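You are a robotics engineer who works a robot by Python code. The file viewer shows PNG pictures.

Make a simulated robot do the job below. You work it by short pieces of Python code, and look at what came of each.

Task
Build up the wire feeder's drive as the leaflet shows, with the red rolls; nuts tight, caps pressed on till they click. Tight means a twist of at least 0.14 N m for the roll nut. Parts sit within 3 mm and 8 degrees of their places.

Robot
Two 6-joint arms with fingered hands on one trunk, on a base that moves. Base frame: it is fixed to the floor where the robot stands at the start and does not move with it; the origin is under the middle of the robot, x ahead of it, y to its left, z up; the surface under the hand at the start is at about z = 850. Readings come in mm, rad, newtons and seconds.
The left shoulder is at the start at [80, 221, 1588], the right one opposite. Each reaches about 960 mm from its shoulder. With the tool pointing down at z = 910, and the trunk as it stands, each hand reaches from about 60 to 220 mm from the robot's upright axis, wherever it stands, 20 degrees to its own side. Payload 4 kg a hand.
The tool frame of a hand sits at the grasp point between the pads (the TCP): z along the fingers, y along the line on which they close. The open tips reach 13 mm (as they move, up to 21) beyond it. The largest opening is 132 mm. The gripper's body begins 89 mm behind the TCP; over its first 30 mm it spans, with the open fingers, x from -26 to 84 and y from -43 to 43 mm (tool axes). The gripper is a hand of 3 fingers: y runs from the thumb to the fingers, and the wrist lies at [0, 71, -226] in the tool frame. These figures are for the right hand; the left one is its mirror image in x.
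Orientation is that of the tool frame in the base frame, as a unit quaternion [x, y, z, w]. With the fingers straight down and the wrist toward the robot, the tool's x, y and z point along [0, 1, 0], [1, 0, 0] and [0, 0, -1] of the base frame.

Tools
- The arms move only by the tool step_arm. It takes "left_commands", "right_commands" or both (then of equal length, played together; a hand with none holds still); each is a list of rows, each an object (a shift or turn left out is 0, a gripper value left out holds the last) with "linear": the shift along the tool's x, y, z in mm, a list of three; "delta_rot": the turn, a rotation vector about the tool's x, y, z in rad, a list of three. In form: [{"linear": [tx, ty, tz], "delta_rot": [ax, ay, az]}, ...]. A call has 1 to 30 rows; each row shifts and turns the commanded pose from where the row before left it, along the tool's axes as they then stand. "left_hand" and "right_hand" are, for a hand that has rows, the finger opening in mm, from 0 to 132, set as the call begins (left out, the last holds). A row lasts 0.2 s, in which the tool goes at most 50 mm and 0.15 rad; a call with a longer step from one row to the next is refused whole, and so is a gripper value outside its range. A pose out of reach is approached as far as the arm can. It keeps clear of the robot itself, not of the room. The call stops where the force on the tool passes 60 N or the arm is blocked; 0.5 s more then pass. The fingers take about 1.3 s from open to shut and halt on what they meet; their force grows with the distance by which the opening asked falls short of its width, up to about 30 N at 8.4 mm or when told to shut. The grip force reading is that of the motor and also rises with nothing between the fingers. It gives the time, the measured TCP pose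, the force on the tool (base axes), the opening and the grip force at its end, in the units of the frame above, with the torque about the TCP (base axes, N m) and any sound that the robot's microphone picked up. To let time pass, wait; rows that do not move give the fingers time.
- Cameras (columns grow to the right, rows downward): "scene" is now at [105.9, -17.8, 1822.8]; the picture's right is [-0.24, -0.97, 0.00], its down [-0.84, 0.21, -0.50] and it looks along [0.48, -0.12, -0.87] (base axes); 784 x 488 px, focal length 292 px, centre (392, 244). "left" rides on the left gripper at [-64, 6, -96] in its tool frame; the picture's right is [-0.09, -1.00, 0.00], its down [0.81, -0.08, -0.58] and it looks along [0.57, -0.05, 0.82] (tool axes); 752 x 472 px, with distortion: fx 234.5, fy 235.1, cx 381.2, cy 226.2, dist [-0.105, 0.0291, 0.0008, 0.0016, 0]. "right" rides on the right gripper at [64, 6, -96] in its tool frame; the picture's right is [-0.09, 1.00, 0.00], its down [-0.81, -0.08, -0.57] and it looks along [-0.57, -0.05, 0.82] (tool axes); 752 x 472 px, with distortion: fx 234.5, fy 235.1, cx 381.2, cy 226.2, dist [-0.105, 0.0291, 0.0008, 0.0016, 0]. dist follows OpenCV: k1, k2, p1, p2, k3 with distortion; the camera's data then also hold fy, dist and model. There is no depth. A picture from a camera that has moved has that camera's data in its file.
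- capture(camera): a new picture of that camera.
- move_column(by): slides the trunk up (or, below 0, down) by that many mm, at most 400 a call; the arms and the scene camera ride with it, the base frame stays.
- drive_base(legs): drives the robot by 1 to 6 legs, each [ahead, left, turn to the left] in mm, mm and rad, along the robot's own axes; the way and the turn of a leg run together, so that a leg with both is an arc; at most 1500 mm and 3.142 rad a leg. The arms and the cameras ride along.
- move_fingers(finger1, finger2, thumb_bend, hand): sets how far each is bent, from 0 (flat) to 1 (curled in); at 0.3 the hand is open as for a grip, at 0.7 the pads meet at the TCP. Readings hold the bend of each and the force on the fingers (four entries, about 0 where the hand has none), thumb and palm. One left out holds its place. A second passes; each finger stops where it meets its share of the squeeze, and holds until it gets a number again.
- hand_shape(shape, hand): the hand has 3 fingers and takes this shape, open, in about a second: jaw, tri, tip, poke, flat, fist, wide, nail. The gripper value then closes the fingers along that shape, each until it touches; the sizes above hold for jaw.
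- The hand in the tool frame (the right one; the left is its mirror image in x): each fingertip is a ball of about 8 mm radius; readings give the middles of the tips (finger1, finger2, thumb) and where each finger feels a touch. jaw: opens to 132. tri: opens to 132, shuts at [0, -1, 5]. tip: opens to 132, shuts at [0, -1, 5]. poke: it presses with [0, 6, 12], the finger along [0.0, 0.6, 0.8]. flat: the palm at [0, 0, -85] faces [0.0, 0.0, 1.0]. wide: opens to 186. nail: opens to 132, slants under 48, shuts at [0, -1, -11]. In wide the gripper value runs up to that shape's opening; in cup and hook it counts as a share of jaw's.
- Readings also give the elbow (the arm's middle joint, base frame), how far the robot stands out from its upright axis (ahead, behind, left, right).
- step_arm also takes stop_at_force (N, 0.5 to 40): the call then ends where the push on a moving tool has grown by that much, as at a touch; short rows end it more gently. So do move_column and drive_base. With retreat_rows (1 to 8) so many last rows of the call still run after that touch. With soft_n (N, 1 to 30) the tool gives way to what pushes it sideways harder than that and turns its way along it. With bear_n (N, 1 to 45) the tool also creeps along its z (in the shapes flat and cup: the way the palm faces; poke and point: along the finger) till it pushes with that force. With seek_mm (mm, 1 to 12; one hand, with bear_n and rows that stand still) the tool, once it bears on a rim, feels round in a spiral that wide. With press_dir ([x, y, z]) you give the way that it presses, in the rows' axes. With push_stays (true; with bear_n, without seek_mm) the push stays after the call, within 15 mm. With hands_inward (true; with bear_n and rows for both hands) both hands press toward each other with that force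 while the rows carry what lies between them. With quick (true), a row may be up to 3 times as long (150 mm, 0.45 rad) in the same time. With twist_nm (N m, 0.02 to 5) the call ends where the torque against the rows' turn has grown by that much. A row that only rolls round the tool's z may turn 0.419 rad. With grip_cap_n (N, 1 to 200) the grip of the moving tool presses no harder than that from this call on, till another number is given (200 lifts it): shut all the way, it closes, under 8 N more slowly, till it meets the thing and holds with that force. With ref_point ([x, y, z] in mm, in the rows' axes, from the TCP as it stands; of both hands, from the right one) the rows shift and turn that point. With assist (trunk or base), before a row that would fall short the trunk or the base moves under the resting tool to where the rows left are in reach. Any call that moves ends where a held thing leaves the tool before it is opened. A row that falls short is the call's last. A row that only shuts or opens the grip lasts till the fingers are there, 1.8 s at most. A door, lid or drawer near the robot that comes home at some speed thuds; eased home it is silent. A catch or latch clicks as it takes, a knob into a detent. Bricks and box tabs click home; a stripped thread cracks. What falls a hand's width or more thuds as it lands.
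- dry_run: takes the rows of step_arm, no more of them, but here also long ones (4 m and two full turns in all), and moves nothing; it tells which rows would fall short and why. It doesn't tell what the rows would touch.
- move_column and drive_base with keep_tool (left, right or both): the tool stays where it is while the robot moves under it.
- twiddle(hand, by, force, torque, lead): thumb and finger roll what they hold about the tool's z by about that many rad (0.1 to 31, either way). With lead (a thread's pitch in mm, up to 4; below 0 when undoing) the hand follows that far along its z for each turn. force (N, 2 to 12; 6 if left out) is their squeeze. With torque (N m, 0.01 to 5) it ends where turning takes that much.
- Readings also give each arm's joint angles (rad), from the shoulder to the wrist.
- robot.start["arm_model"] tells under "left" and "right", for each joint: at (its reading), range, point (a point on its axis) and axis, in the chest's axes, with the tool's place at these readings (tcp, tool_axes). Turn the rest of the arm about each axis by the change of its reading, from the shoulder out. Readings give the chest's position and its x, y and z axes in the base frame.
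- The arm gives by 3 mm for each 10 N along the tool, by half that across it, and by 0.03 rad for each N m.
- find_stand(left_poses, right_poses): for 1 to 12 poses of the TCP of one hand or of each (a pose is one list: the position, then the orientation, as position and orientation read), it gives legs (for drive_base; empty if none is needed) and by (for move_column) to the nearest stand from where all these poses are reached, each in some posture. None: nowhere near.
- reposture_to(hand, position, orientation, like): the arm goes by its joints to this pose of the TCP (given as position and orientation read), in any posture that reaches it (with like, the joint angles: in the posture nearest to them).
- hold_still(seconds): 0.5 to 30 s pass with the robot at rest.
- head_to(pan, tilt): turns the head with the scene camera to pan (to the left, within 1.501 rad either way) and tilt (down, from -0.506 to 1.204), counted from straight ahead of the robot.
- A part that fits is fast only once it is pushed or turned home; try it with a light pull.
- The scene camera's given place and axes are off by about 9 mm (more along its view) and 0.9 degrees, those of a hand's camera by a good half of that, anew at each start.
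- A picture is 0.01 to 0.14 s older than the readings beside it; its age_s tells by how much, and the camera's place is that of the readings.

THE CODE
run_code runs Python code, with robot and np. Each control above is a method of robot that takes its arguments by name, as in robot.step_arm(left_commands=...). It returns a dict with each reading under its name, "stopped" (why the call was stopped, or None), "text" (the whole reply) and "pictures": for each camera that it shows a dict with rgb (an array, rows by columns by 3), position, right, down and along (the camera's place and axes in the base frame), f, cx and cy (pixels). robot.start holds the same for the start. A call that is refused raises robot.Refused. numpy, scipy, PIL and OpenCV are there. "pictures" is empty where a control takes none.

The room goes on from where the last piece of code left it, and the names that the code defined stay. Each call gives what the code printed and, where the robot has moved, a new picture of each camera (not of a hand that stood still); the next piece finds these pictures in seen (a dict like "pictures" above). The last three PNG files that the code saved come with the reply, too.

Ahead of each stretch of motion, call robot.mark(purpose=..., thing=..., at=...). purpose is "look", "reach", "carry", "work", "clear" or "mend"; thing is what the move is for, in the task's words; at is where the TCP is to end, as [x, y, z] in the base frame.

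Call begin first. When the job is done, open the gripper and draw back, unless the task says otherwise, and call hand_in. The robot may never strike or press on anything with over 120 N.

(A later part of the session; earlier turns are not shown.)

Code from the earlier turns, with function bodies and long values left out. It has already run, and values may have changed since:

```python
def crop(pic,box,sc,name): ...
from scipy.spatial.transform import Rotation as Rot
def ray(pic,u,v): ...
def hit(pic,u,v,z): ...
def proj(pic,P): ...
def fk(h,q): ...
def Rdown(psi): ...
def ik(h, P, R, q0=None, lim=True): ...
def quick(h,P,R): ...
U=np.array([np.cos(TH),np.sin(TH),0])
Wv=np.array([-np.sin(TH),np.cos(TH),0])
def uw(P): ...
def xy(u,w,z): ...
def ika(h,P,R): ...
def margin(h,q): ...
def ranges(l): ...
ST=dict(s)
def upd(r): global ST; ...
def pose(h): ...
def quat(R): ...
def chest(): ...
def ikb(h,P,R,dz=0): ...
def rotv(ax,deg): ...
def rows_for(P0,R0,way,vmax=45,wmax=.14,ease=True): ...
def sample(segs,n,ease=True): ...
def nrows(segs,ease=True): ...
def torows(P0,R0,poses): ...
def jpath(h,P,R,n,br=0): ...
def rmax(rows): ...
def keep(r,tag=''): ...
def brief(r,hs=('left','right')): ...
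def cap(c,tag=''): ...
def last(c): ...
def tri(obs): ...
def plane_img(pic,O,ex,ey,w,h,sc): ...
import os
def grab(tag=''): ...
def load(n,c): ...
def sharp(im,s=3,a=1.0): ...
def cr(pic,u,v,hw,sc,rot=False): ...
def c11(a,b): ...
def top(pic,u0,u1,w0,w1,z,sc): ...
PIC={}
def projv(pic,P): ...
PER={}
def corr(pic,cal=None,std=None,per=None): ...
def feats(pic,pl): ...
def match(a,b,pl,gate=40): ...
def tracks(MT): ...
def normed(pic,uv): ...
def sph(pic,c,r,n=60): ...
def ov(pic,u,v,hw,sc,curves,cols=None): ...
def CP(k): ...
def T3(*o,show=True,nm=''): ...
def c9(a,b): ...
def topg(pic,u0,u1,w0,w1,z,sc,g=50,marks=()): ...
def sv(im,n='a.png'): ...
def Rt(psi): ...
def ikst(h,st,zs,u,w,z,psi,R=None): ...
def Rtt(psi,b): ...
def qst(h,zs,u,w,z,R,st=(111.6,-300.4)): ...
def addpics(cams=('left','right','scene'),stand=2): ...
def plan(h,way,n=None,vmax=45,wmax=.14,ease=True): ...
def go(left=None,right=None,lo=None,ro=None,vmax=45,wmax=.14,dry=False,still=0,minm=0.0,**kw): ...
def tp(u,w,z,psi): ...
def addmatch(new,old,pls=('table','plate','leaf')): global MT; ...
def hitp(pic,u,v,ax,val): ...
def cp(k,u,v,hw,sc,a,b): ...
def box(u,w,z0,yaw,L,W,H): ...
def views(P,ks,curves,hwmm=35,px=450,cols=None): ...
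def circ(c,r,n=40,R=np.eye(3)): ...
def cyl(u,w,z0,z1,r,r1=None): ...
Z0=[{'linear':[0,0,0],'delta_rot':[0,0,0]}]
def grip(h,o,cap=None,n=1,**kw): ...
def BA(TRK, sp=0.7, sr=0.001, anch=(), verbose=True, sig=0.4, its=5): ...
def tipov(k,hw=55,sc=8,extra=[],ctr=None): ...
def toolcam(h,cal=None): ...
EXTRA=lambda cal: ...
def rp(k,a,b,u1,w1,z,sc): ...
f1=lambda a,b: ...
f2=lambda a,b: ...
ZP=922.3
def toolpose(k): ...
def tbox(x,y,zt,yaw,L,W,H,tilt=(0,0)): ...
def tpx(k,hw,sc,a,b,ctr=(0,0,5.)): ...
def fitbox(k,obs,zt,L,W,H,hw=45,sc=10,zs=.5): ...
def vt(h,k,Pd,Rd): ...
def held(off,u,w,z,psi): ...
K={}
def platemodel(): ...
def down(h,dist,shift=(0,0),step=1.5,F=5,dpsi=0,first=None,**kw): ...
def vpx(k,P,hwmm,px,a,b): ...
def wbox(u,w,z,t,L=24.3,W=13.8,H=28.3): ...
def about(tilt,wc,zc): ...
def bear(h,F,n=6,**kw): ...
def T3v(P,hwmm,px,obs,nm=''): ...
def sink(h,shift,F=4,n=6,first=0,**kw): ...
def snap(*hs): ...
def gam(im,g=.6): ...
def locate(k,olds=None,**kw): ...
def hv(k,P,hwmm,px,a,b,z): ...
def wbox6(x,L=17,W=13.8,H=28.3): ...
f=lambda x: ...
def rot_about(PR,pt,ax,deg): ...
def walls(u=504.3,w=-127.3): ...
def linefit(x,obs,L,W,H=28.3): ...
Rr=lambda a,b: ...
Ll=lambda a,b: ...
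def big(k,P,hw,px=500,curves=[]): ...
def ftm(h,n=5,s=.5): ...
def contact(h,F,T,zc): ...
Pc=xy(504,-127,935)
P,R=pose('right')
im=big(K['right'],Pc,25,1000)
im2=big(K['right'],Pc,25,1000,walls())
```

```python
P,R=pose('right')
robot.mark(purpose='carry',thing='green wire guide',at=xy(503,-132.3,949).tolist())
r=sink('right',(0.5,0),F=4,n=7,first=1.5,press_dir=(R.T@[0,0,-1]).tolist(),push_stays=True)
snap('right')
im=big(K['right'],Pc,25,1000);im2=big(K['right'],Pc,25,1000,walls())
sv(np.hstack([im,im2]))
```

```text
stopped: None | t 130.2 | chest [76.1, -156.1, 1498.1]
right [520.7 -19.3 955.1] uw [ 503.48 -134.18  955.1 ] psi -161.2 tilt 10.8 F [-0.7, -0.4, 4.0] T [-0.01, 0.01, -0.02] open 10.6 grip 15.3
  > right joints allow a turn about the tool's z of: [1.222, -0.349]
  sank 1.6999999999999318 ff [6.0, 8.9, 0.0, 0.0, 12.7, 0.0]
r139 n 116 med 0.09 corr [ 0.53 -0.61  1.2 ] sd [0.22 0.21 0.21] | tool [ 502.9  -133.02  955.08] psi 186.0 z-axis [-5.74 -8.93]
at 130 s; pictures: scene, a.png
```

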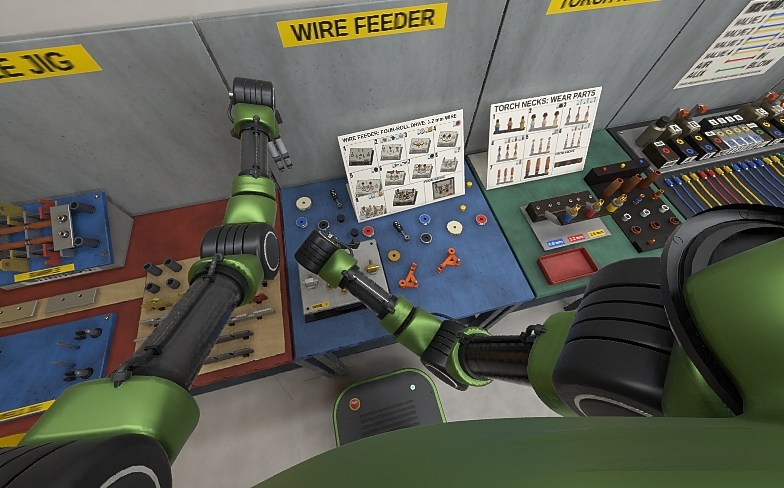

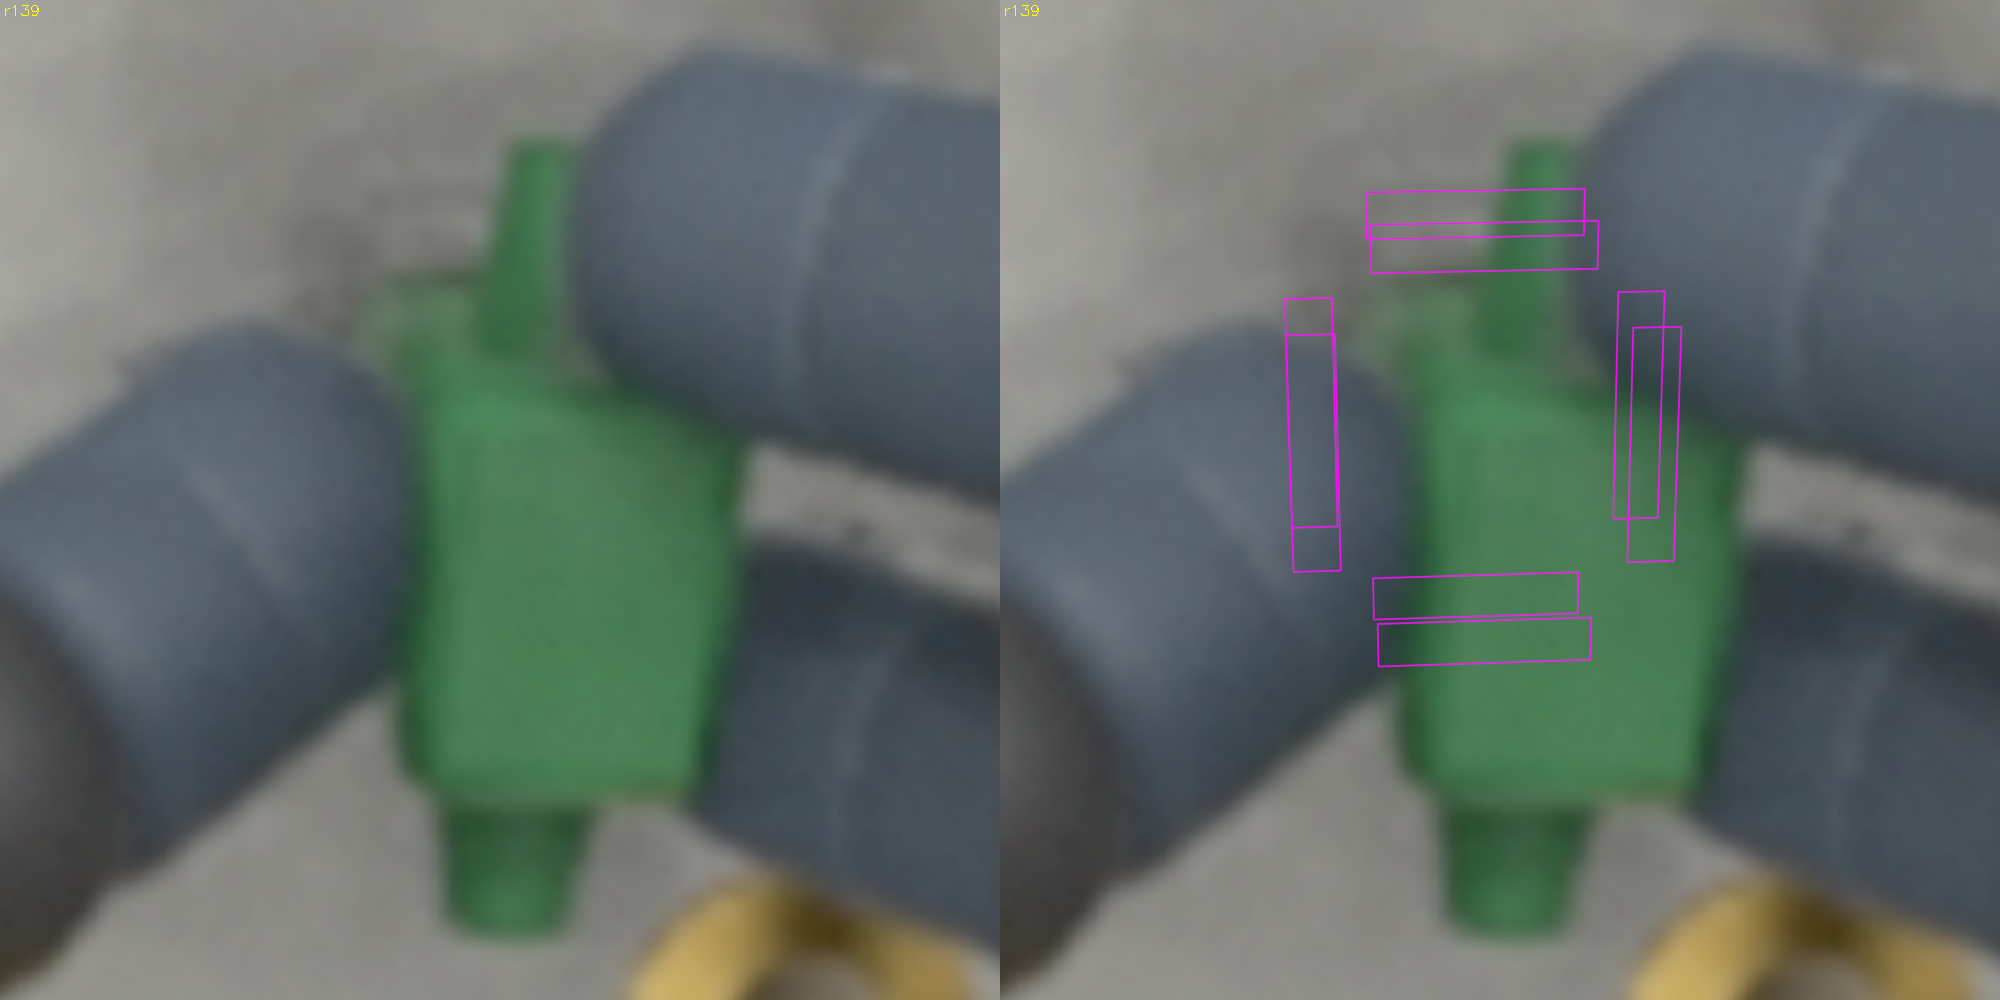

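```python
F,T=ftm('right',8);print(F,T*1000,contact('right',F,T,928.6))
```

```text
[[-0.77 -0.27  4.07 -0.04  0.01  0.  ]
 [-0.93 -0.5   4.02 -0.01  0.03  0.01]
 [-0.75 -0.45  4.07 -0.04  0.01 -0.01]
 [-0.58 -0.75  3.98 -0.02 -0.01 -0.02]
 [-0.72 -0.64  3.62  0.    0.02  0.01]
 [-0.28 -0.06  3.57 -0.01  0.   -0.05]
 [-0.59 -0.14  3.99 -0.02  0.03 -0.02]
 [-0.48 -0.19  3.99 -0.04  0.02 -0.01]]
[[[10.1, 4.9, 6.7], [-10.1, 4.9, 2.7], [-1.4, -7.9, 3.6]], [[10.4, 5.3, 7.4], [-10.4, 4.7, 2.6], [-1.2, -7.8, 4.2]], [[9.9, 5.4, 6.8], [-9.8, 5.3, 2.2], [0.1, -8.4, 3.7]], [[9.7, 4.5, 6.9], [-9.9, 4.8, 3.1], [-1.2, -7.5, 4.4]], [[10.3, 5.3, 6.7], [-10.2, 5.6, 2.9], [-0.9, -7.9, 4.7]], [[10.9, 4.6, 6.6], [-9.1, 4.7, 3.1], [-1.3, -8.2, 3.6]], [[10.0, 4.4, 7.5], [-10.0, 4.8, 2.9], [-0.7, -7.3, 3.3]], [[10.4, 4.2, 7.2], [-10.0, 5.3, 2.4], [-0.7, -6.9, 3.7]]]
[-0.64 -0.38  3.91] [-22.5   13.75 -11.25] (array([ 0.07, -3.31]), array([-0.7 , -0.22]))
at 134 s; pictures: scene
```

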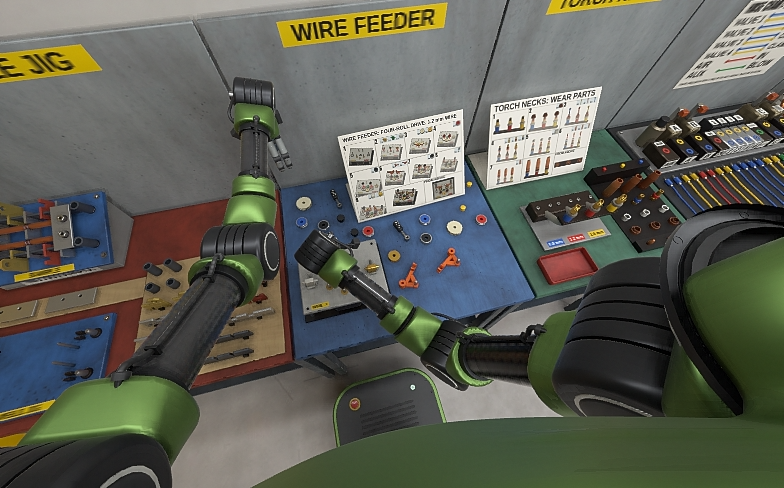

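```python
P,R=pose('right')
r=go(right=[(P+xy(0,0.3,3.6),R),(P+xy(0,1.1,3.6),R)])
snap('right');ka=K['right']
r=sink('right',(0.0,0),F=4,n=7,first=1.0,press_dir=(R.T@[0,0,-1]).tolist(),push_stays=True)
snap('right')
im=big(ka,Pc,25,1000,walls());im2=big(K['right'],Pc,25,1000,walls())
sv(np.hstack([im,im2]))
```

```text
stopped: None | t 135.0 | chest [76.7, -155.8, 1498.0]
right [519.5 -18.7 957.8] uw [ 502.45 -133.33  957.8 ] psi -161.2 tilt 10.8 F [0.7, -0.2, -0.6] T [0.01, -0.04, 0.01] open 9.7 grip 11.1
  > right joints allow a turn about the tool's z of: [1.222, -0.349]
r140 n 141 med 0.15 corr [-0.52 -0.54 -0.33] sd [0.18 0.21 0.18] | tool [ 503.05 -132.81  957.7 ] psi 186.1 z-axis [-5.86 -9.02]
stopped: None | t 136.7 | chest [76.2, -156.1, 1498.1]
right [520.2 -19.3 955.3] uw [ 503.   -134.07  955.3 ] psi -161.2 tilt 10.8 F [0.1, 0.0, 2.7] T [-0.02, 0.02, 0.04] open 10.1 grip 14.6
  > right joints allow a turn about the tool's z of: [1.222, -0.349]
  sank 2.5 ff [6.0, 9.4, 0.0, 0.1, 13.1, 0.0]
r141 n 124 med 0.12 corr [-0.86  0.53  0.46] sd [0.2  0.21 0.18] | tool [ 503.09 -132.5   955.32] psi 186.0 z-axis [-5.81 -8.95]
at 137 s; pictures: scene, a.png
```

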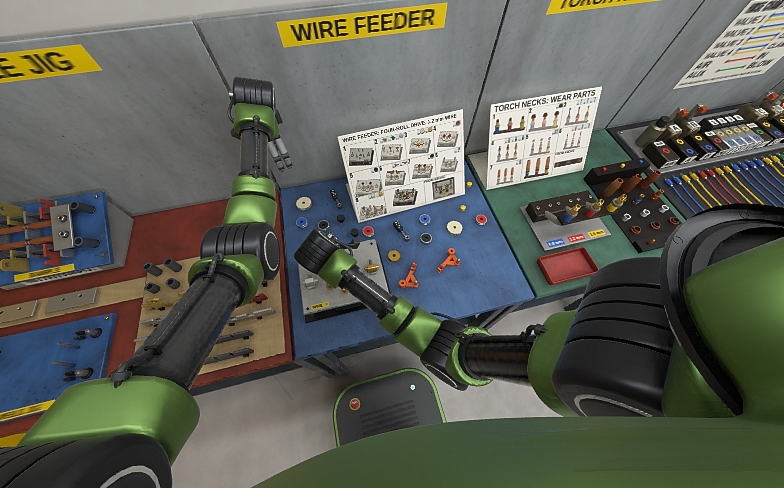

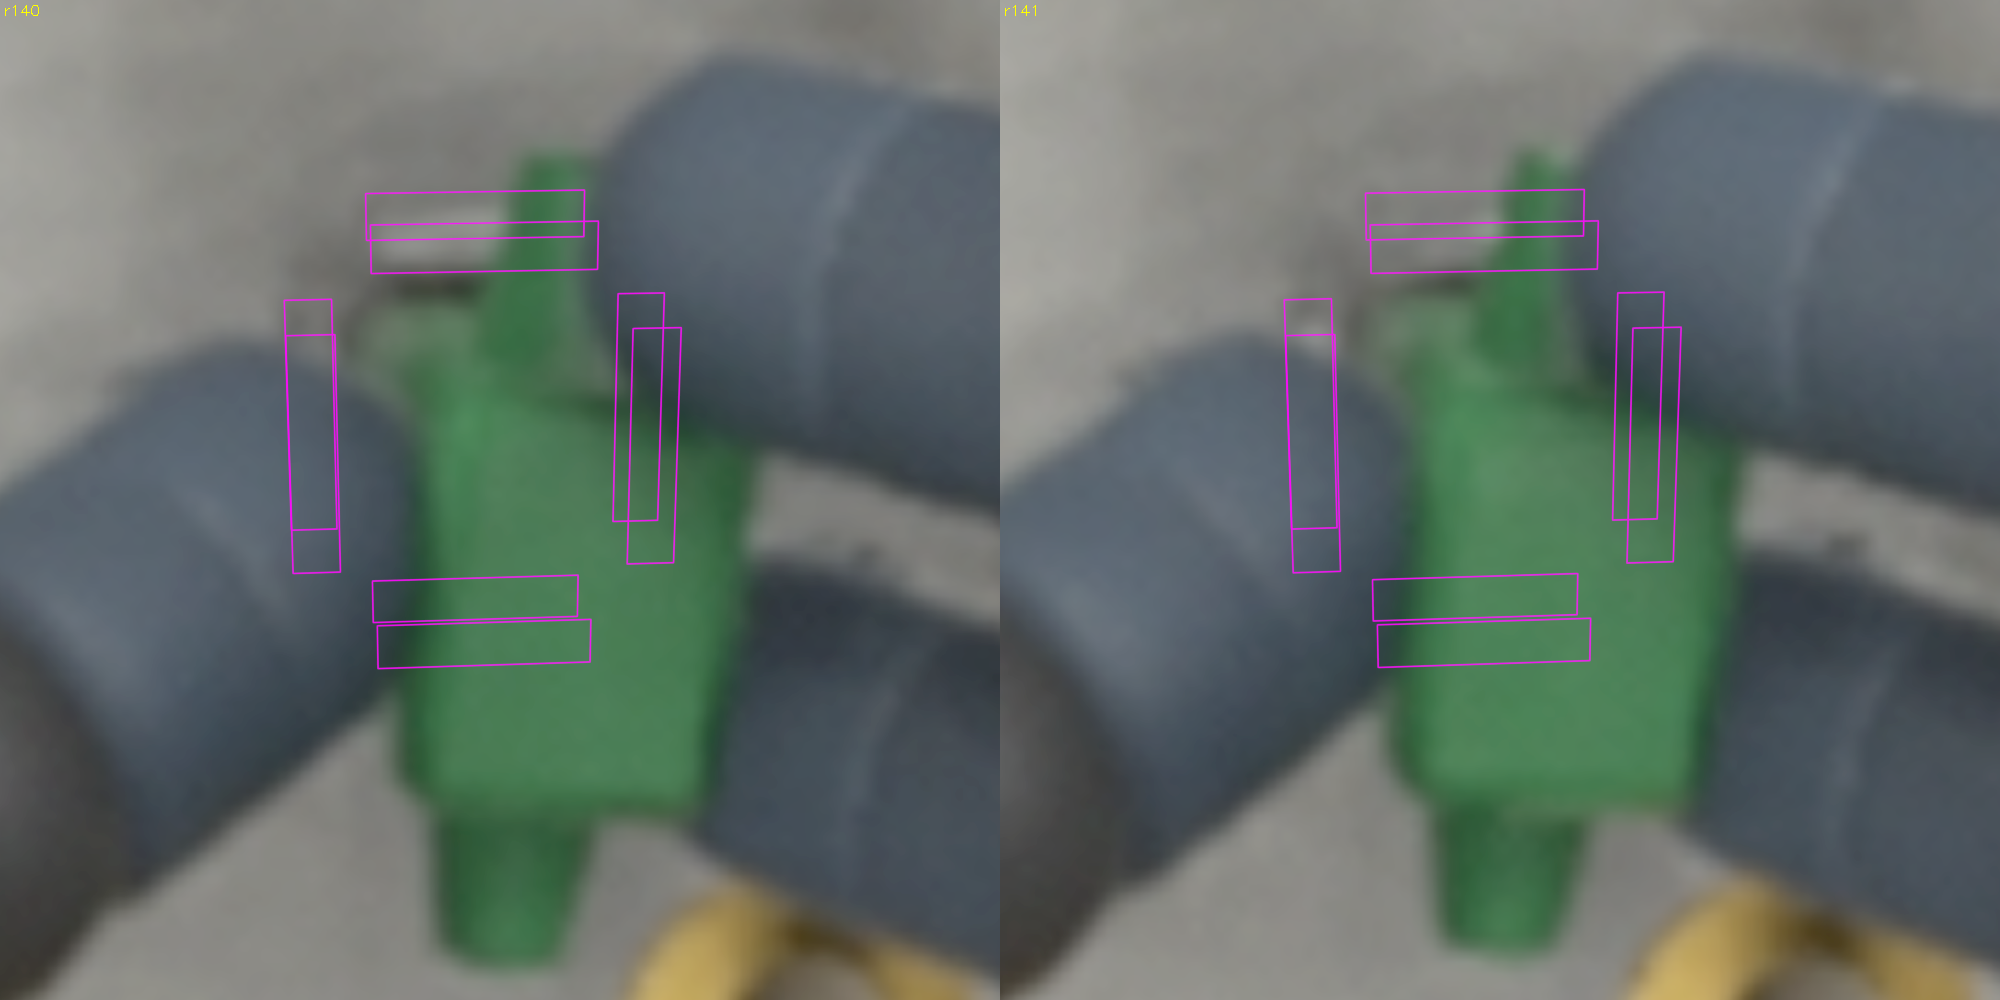

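```python
F,T=ftm('right',10);print(F,T*1000,contact('right',F,T,928.6))
```

```text
[[ 0.03 -0.23  3.66 -0.05  0.06 -0.02]
 [-0.19 -0.04  3.49 -0.04  0.05  0.  ]
 [ 0.08 -0.45  3.5  -0.02  0.02  0.02]
 [-0.26 -0.51  3.68 -0.05  0.04  0.02]
 [ 0.12 -0.39  3.99 -0.03  0.05 -0.01]
 [-0.06 -0.24  3.7  -0.01  0.02  0.03]
 [-0.42 -0.64  3.92 -0.04  0.    0.01]
 [ 0.05 -0.44  3.5  -0.03  0.05 -0.03]
 [ 0.09 -0.29  3.77 -0.04  0.04  0.  ]
 [-0.02 -0.38  3.91 -0.03  0.03  0.01]]
[[[9.6, 6.5, 6.8], [-10.1, 4.9, 4.4], [-0.3, -6.9, 3.5]], [[10.5, 6.2, 6.7], [-9.6, 4.5, 3.3], [-0.5, -7.3, 3.4]], [[10.6, 6.4, 6.8], [-10.2, 5.1, 3.5], [-1.6, -6.9, 4.2]], [[10.5, 6.6, 7.0], [-10.2, 5.3, 4.0], [-1.2, -6.9, 4.4]], [[10.0, 6.4, 6.5], [-9.9, 5.3, 4.5], [-0.8, -6.8, 4.3]], [[10.1, 5.9, 6.8], [-9.9, 4.8, 3.6], [-0.4, -7.0, 2.9]], [[9.7, 6.1, 7.5], [-10.6, 5.5, 3.7], [-1.5, -7.7, 3.8]], [[10.2, 6.0, 6.8], [-10.2, 4.7, 4.4], [-0.9, -6.8, 4.0]], [[10.2, 6.1, 6.9], [-9.6, 5.2, 3.7], [-1.6, -7.0, 4.0]], [[9.9, 6.2, 7.8], [-9.7, 5.5, 3.9], [-0.8, -7.7, 3.6]]]
[-0.06 -0.36  3.71] [-34.  36.   3.] (array([-10.5 ,  -4.34]), array([-0.14, -0.34]))
at 142 s; pictures: scene
```

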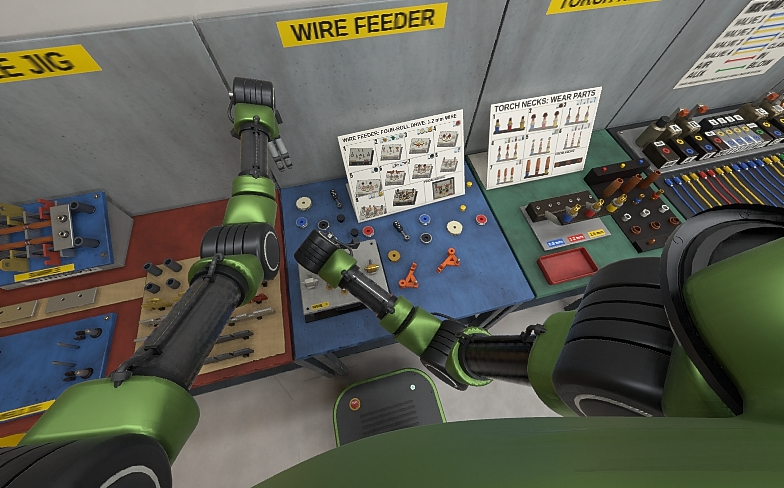

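```python
P,R=pose('right')
r=go(right=[(P+xy(0.3,0.3,3.4),R),(P+xy(2.0,1.9,3.4),R)])
snap('right');ka=K['right']
r=sink('right',(0.0,0),F=2.5,n=7,first=1.5,press_dir=(R.T@[0,0,-1]).tolist(),push_stays=True)
snap('right')
im=big(ka,Pc,25,1000,walls());im2=big(K['right'],Pc,25,1000,walls())
sv(np.hstack([im,im2]))
```

```text
stopped: None | t 142.4 | chest [76.9, -155.7, 1498.0]
right [522.1 -16.9 955.3] uw [ 505.38 -132.15  955.3 ] psi -161.2 tilt 10.8 F [-1.2, 0.8, 0.0] T [-0.02, -0.03, 0.02] open 10.0 grip 10.9
  > right joints allow a turn about the tool's z of: [1.222, -0.349]
r142 n 141 med 0.13 corr [ 0.81 -0.76  0.27] sd [0.19 0.21 0.17] | tool [ 504.66 -131.53  956.79] psi 186.0 z-axis [-5.83 -9.01]
stopped: None | t 144.4 | chest [76.2, -156.1, 1498.0]
right [520.8 -17.6 955. ] uw [ 503.96 -132.55  955.  ] psi -161.2 tilt 10.8 F [-1.2, -0.9, 2.9] T [-0.03, -0.04, -0.02] open 10.0 grip 15.2
  > right joints allow a turn about the tool's z of: [1.222, -0.349]
  sank 0.2999999999999545 ff [5.1, 9.3, 0.0, 0.0, 12.3, 0.1]
r143 n 139 med 0.15 corr [ 0.09 -0.18 -0.82] sd [0.19 0.2  0.17] | tool [ 504.69 -131.5   955.33] psi 186.0 z-axis [-5.85 -8.99]
at 144 s; pictures: scene, a.png
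```

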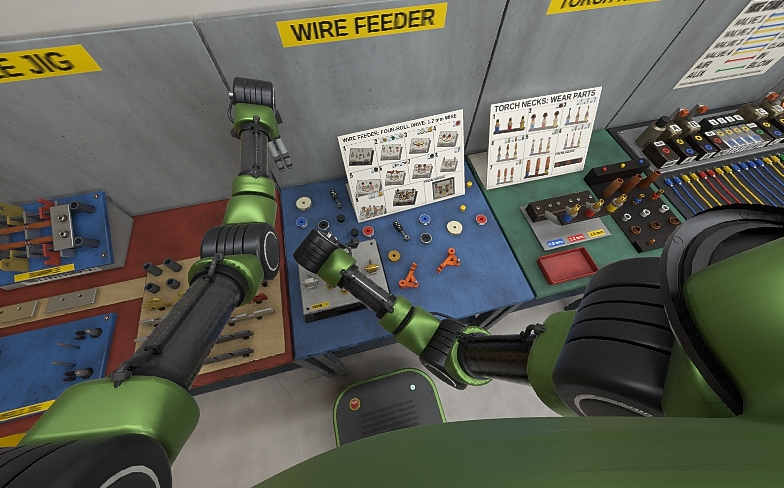

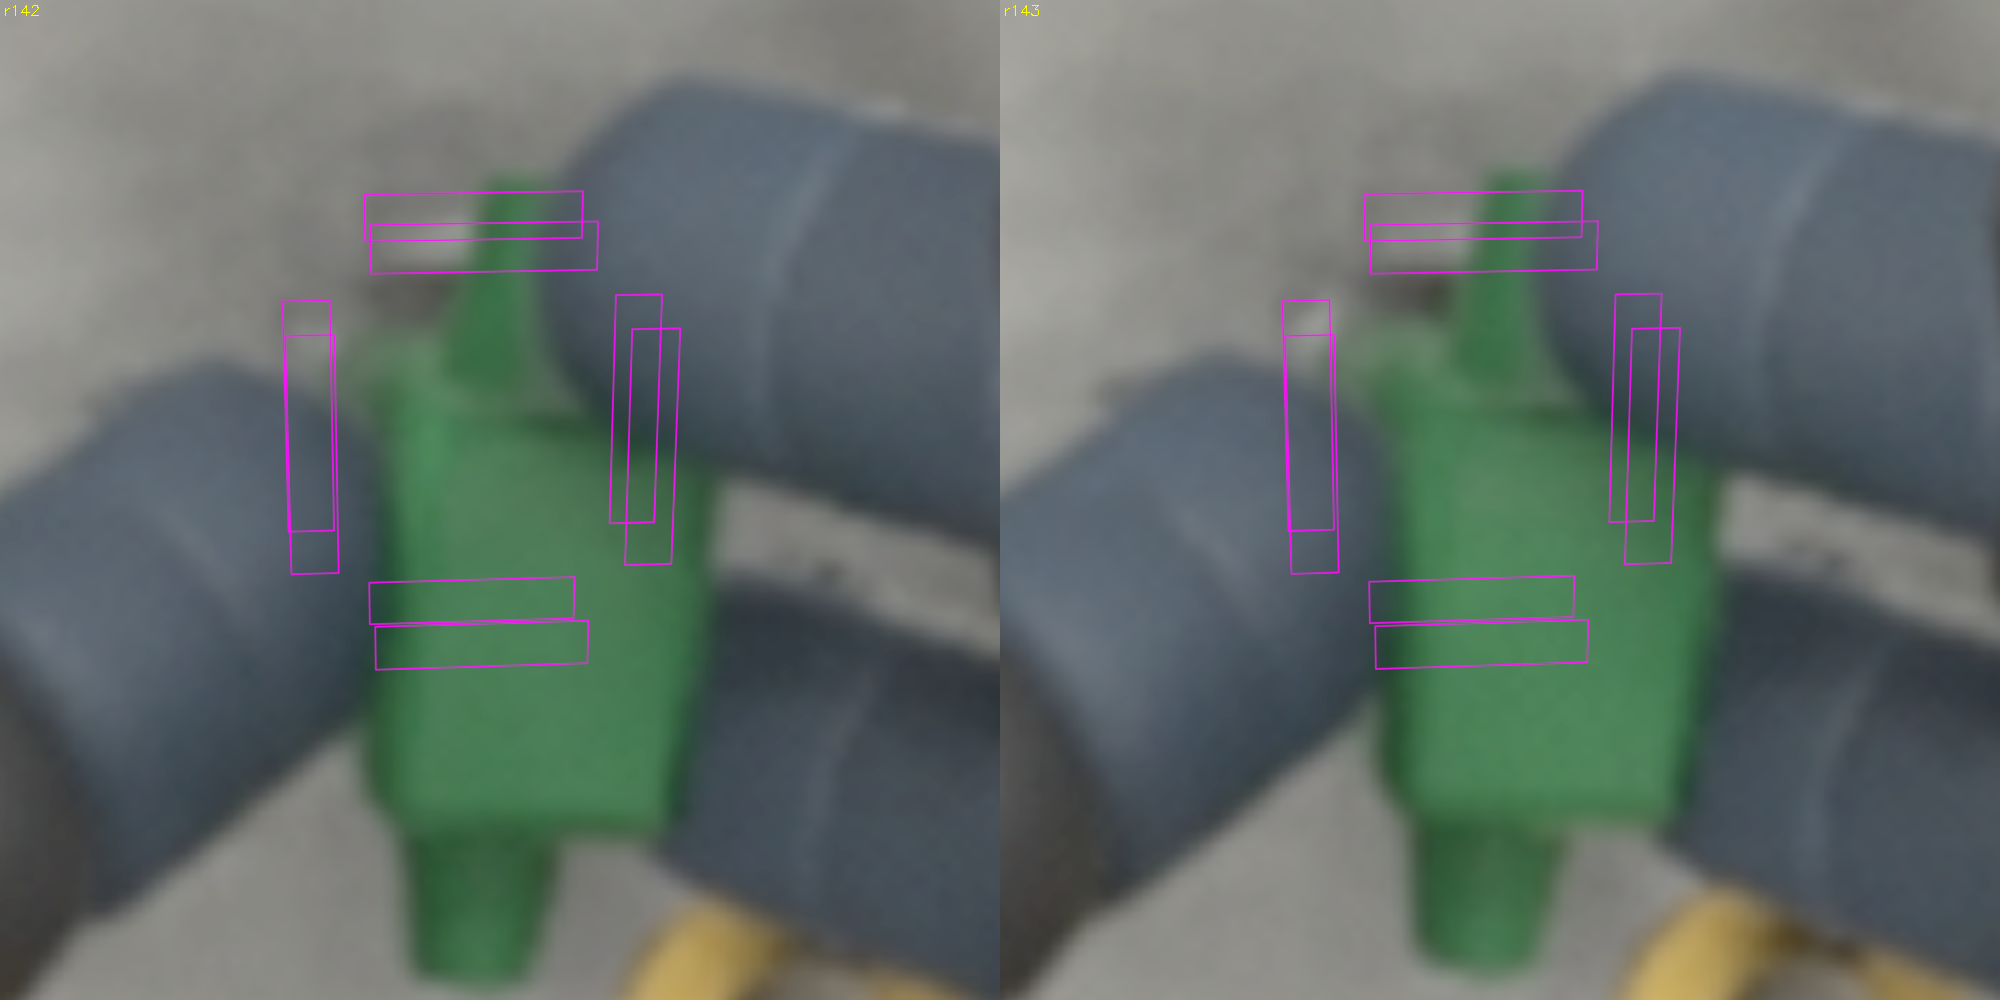

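```python
P,R=pose('right');Pv,Rv=toolpose(K['right'])
piv=xy(512,-133,928.6)+(P-Pv)
rv=np.radians(-6*Wv+4*U);ps=[]
for i in range(1,5):
    Q=Rot.from_rotvec(rv*i/4).as_matrix();ps.append((piv+Q@(P-piv),Q@R))
P1,R1=ps[-1]
for i in range(1,9):ps.append((P1+xy(-2.8,-2.4,0)*i/8,R1))
robot.mark(purpose='work',thing='green wire guide',at=ps[-1][0].tolist())
r=keep(robot.step_arm(right_commands=torows(P,R,ps)+Z0*4,bear_n=2.5,press_dir=(R.T@[0,0,-1]).tolist(),push_stays=True));brief(r,('right',))
snap('right')
im=big(K['right'],Pc,25,1000);im2=big(K['right'],Pc,25,1000,walls())
sv(np.hstack([im,im2]))
```

```text
stopped: None | t 147.8 | chest [76.4, -156.1, 1498.1]
right [517.  -23.  950.8] uw [ 499.06 -136.97  950.8 ] psi -161.0 tilt 4.9 F [0.7, 0.0, 2.4] T [0.02, -0.03, 0.02] open 10.1 grip 15.1
  > right joints allow a turn about the tool's z of: [1.222, -0.349]
r144 n 148 med 0.13 corr [ 0.05 -0.55  1.05] sd [0.19 0.19 0.2 ] | tool [ 499.78 -135.44  952.  ] psi 186.2 z-axis [-0.1  -5.01]
at 148 s; pictures: scene, right, a.png
```

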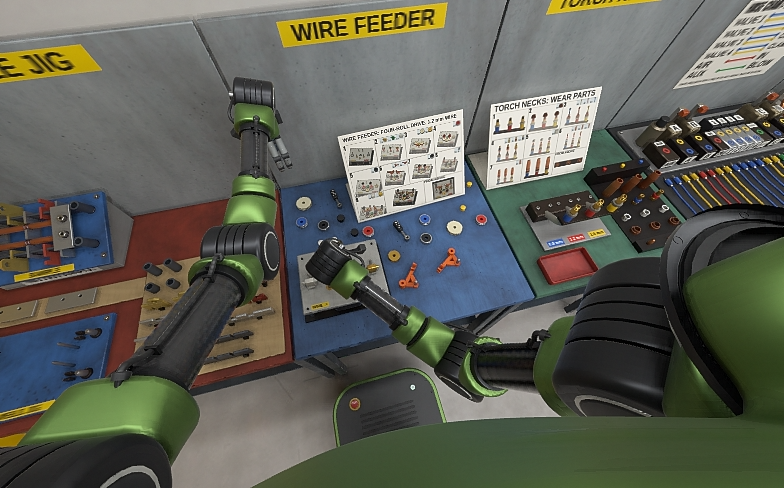

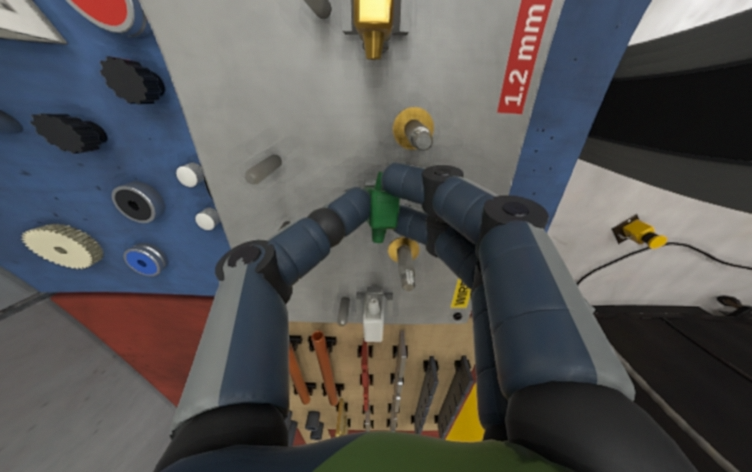

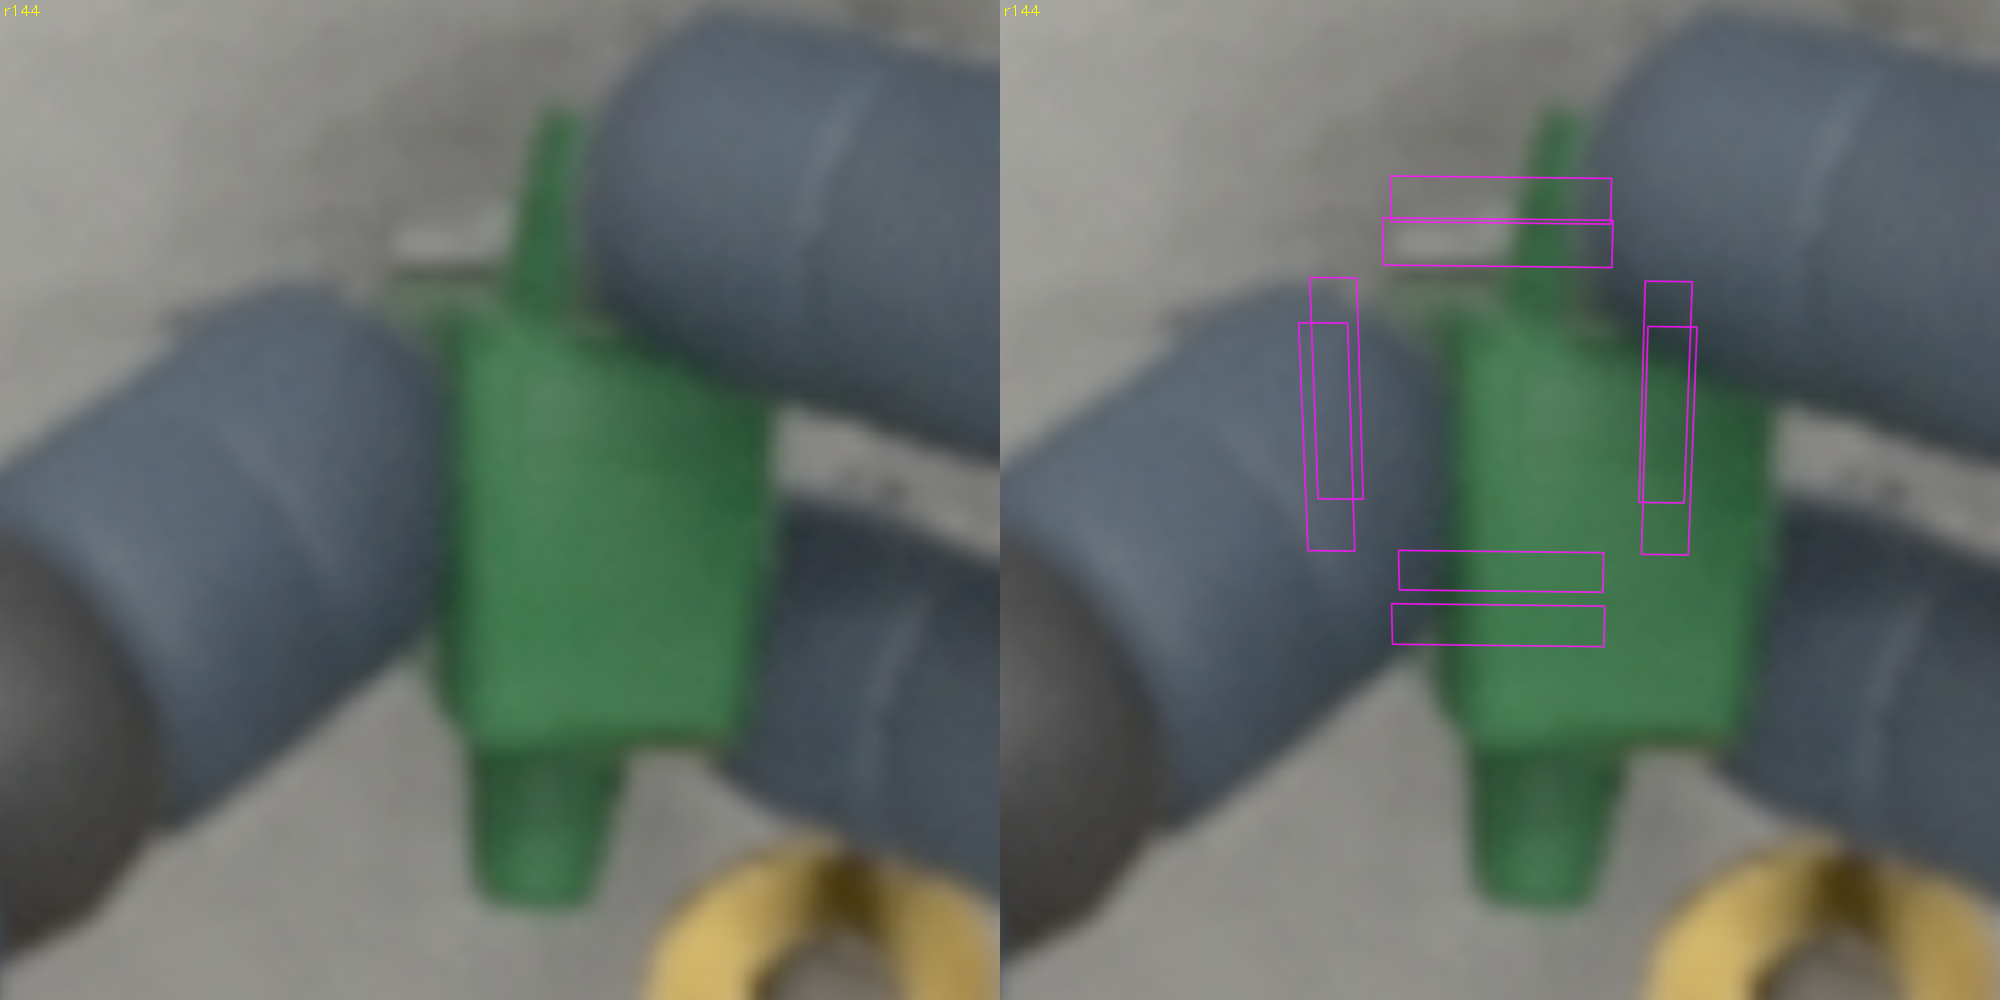

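```python
P,R=pose('right');Pv,Rv=toolpose(K['right'])
ps=[];sh=xy(503.5,-132.5,0)-np.r_[Pv[:2],0]
for i in range(1,8):
    Q=Rot.from_rotvec(-rv*i/7*.85).as_matrix();ps.append((P+sh*i/7,Q@R))
robot.mark(purpose='work',thing='green wire guide',at=xy(503.5,-132.5,949).tolist())
r=keep(robot.step_arm(right_commands=torows(P,R,ps)+Z0*4,bear_n=4,press_dir=(R.T@[0,0,-1]).tolist()));brief(r,('right',))
snap('right')
im=big(K['right'],Pc,25,1000);im2=big(K['right'],Pc,25,1000,walls())
sv(np.hstack([im,im2]))
```

```text
stopped: None | t 150.4 | chest [75.7, -156.8, 1497.4]
right [520.3 -18.8 952. ] uw [ 503.21 -133.6   952.  ] psi -161.0 tilt 9.9 F [-0.3, -3.2, 3.8] T [-0.03, 0.01, 0.04] open 9.6 grip 15.3
  > right joints allow a turn about the tool's z of: [1.222, -0.349]
r145 n 136 med 0.13 corr [ 0.23 -0.13  0.99] sd [0.19 0.19 0.16] | tool [ 502.62 -133.02  952.65] psi 186.4 z-axis [-5.11 -8.49]
at 150 s; pictures: scene, right, a.png
```

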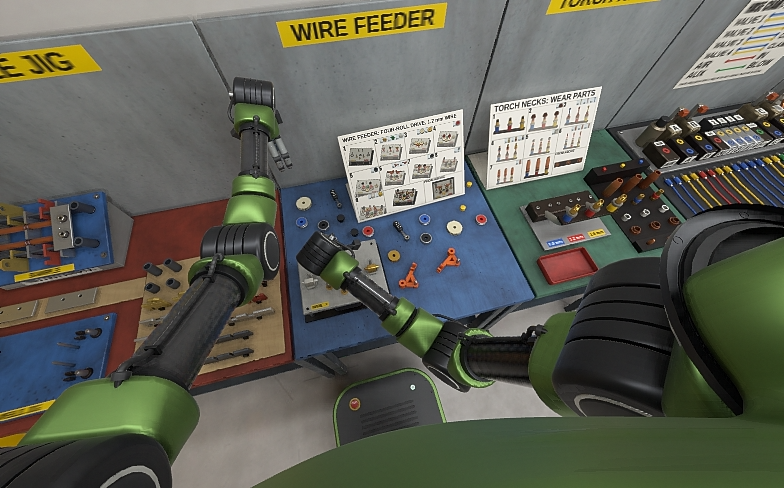

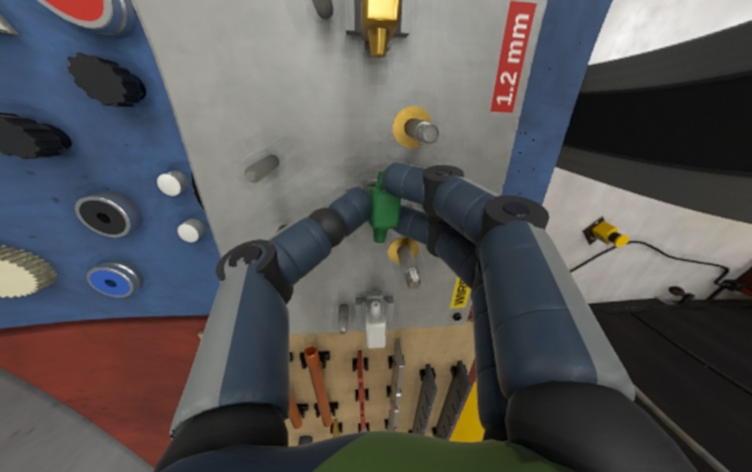

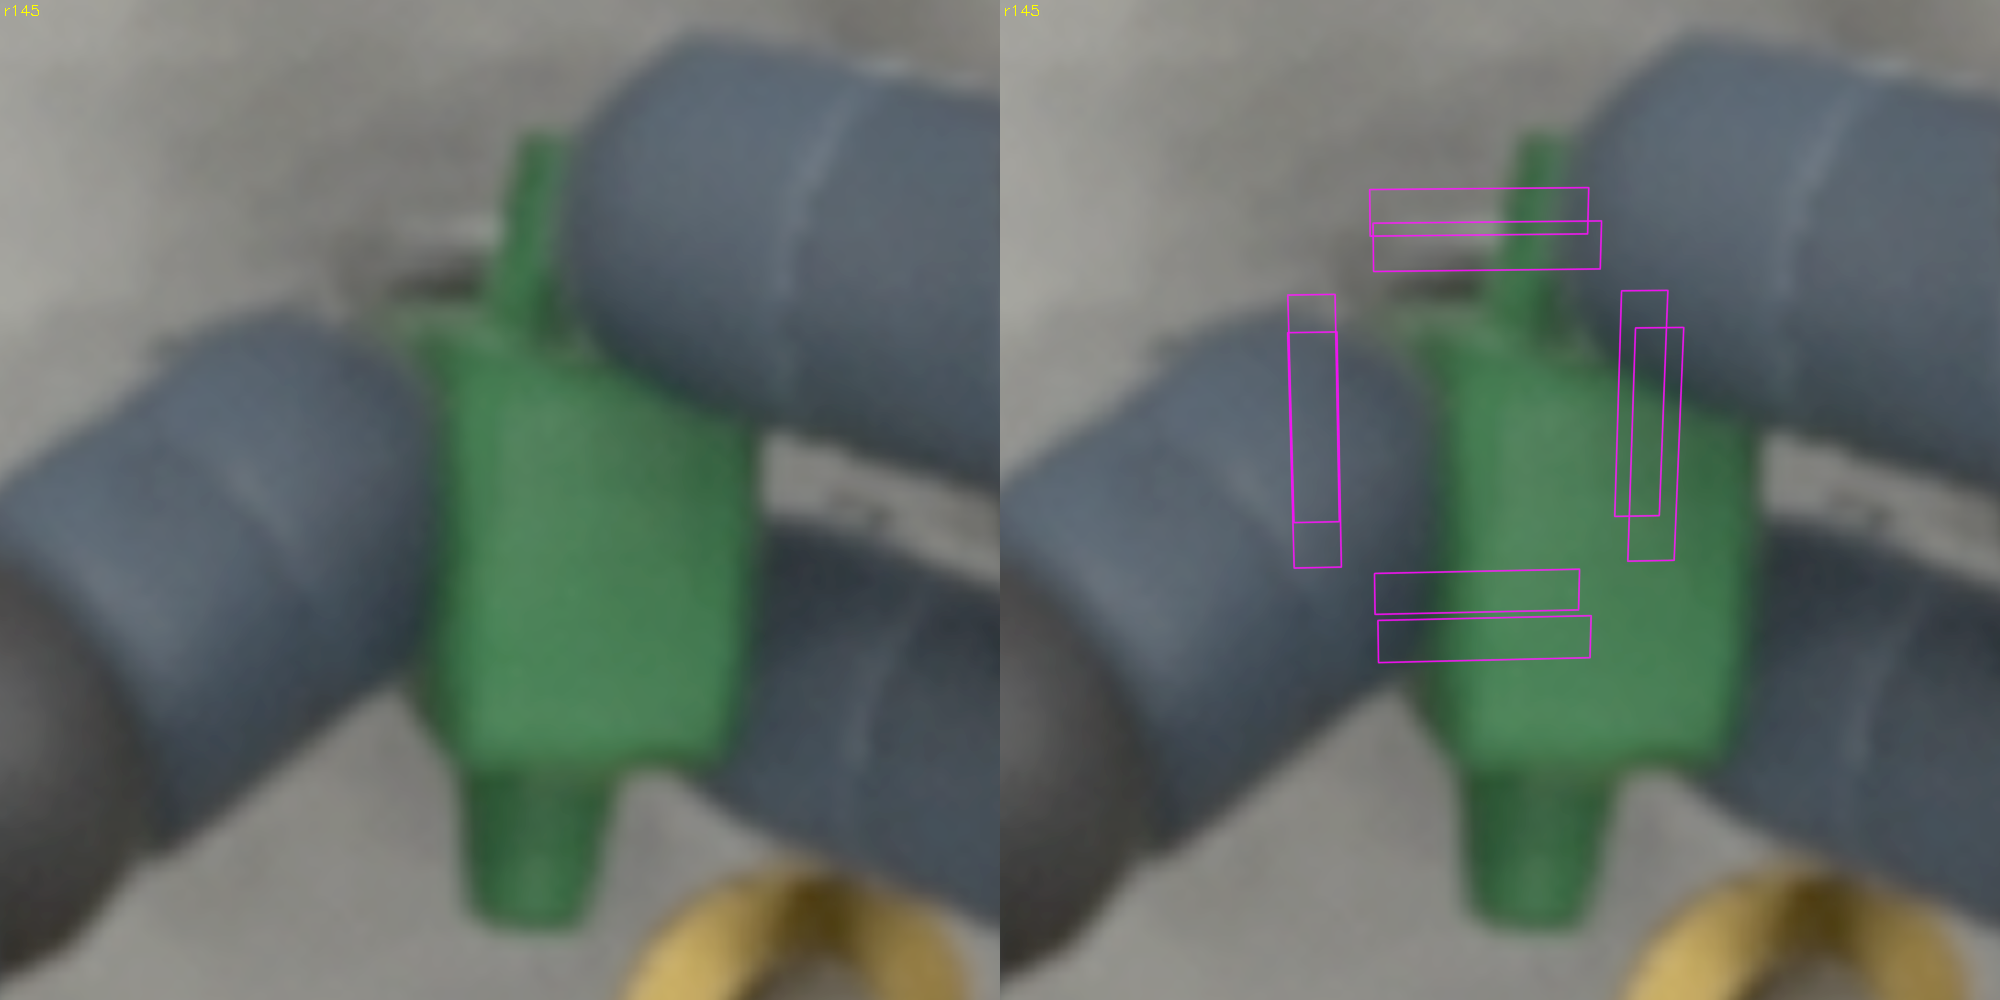

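```python
seat=wbox6([504.3,-127.3,ZP,0,0,0],18,14,28.3)
pc=robot.capture(camera='left')['pictures']['left'];PIC['lt']['rgb']=pc['rgb'];PER['lt']=PER['l121']
im=big(K['right'],Pc,25,800,seat);im2=big('lt',Pc,35,800,seat);im3=big('lt',Pc,35,800)
sv(np.hstack([im,im2,im3]))
print(ST['right_touch'],ST['right_finger forces'])
```

```text
[[9.0, 6.2, 6.6], [-10.9, 6.0, 3.4], [-1.0, -7.1, 4.7]] [6.8, 10.1, 0.0, 0.0, 13.1, 0.0]
at 150 s; pictures: none, as the robot has not moved
```

View a.png

```text
The path a.png is not an absolute path, it should start with `/`. Maybe you meant /a.png?
```

```python
sv(np.hstack([im,im2,im3]),'b.png');print(os.getcwd())
```

```text
/workdir/runs/start0
at 150 s; pictures: none, as the robot has not moved
```

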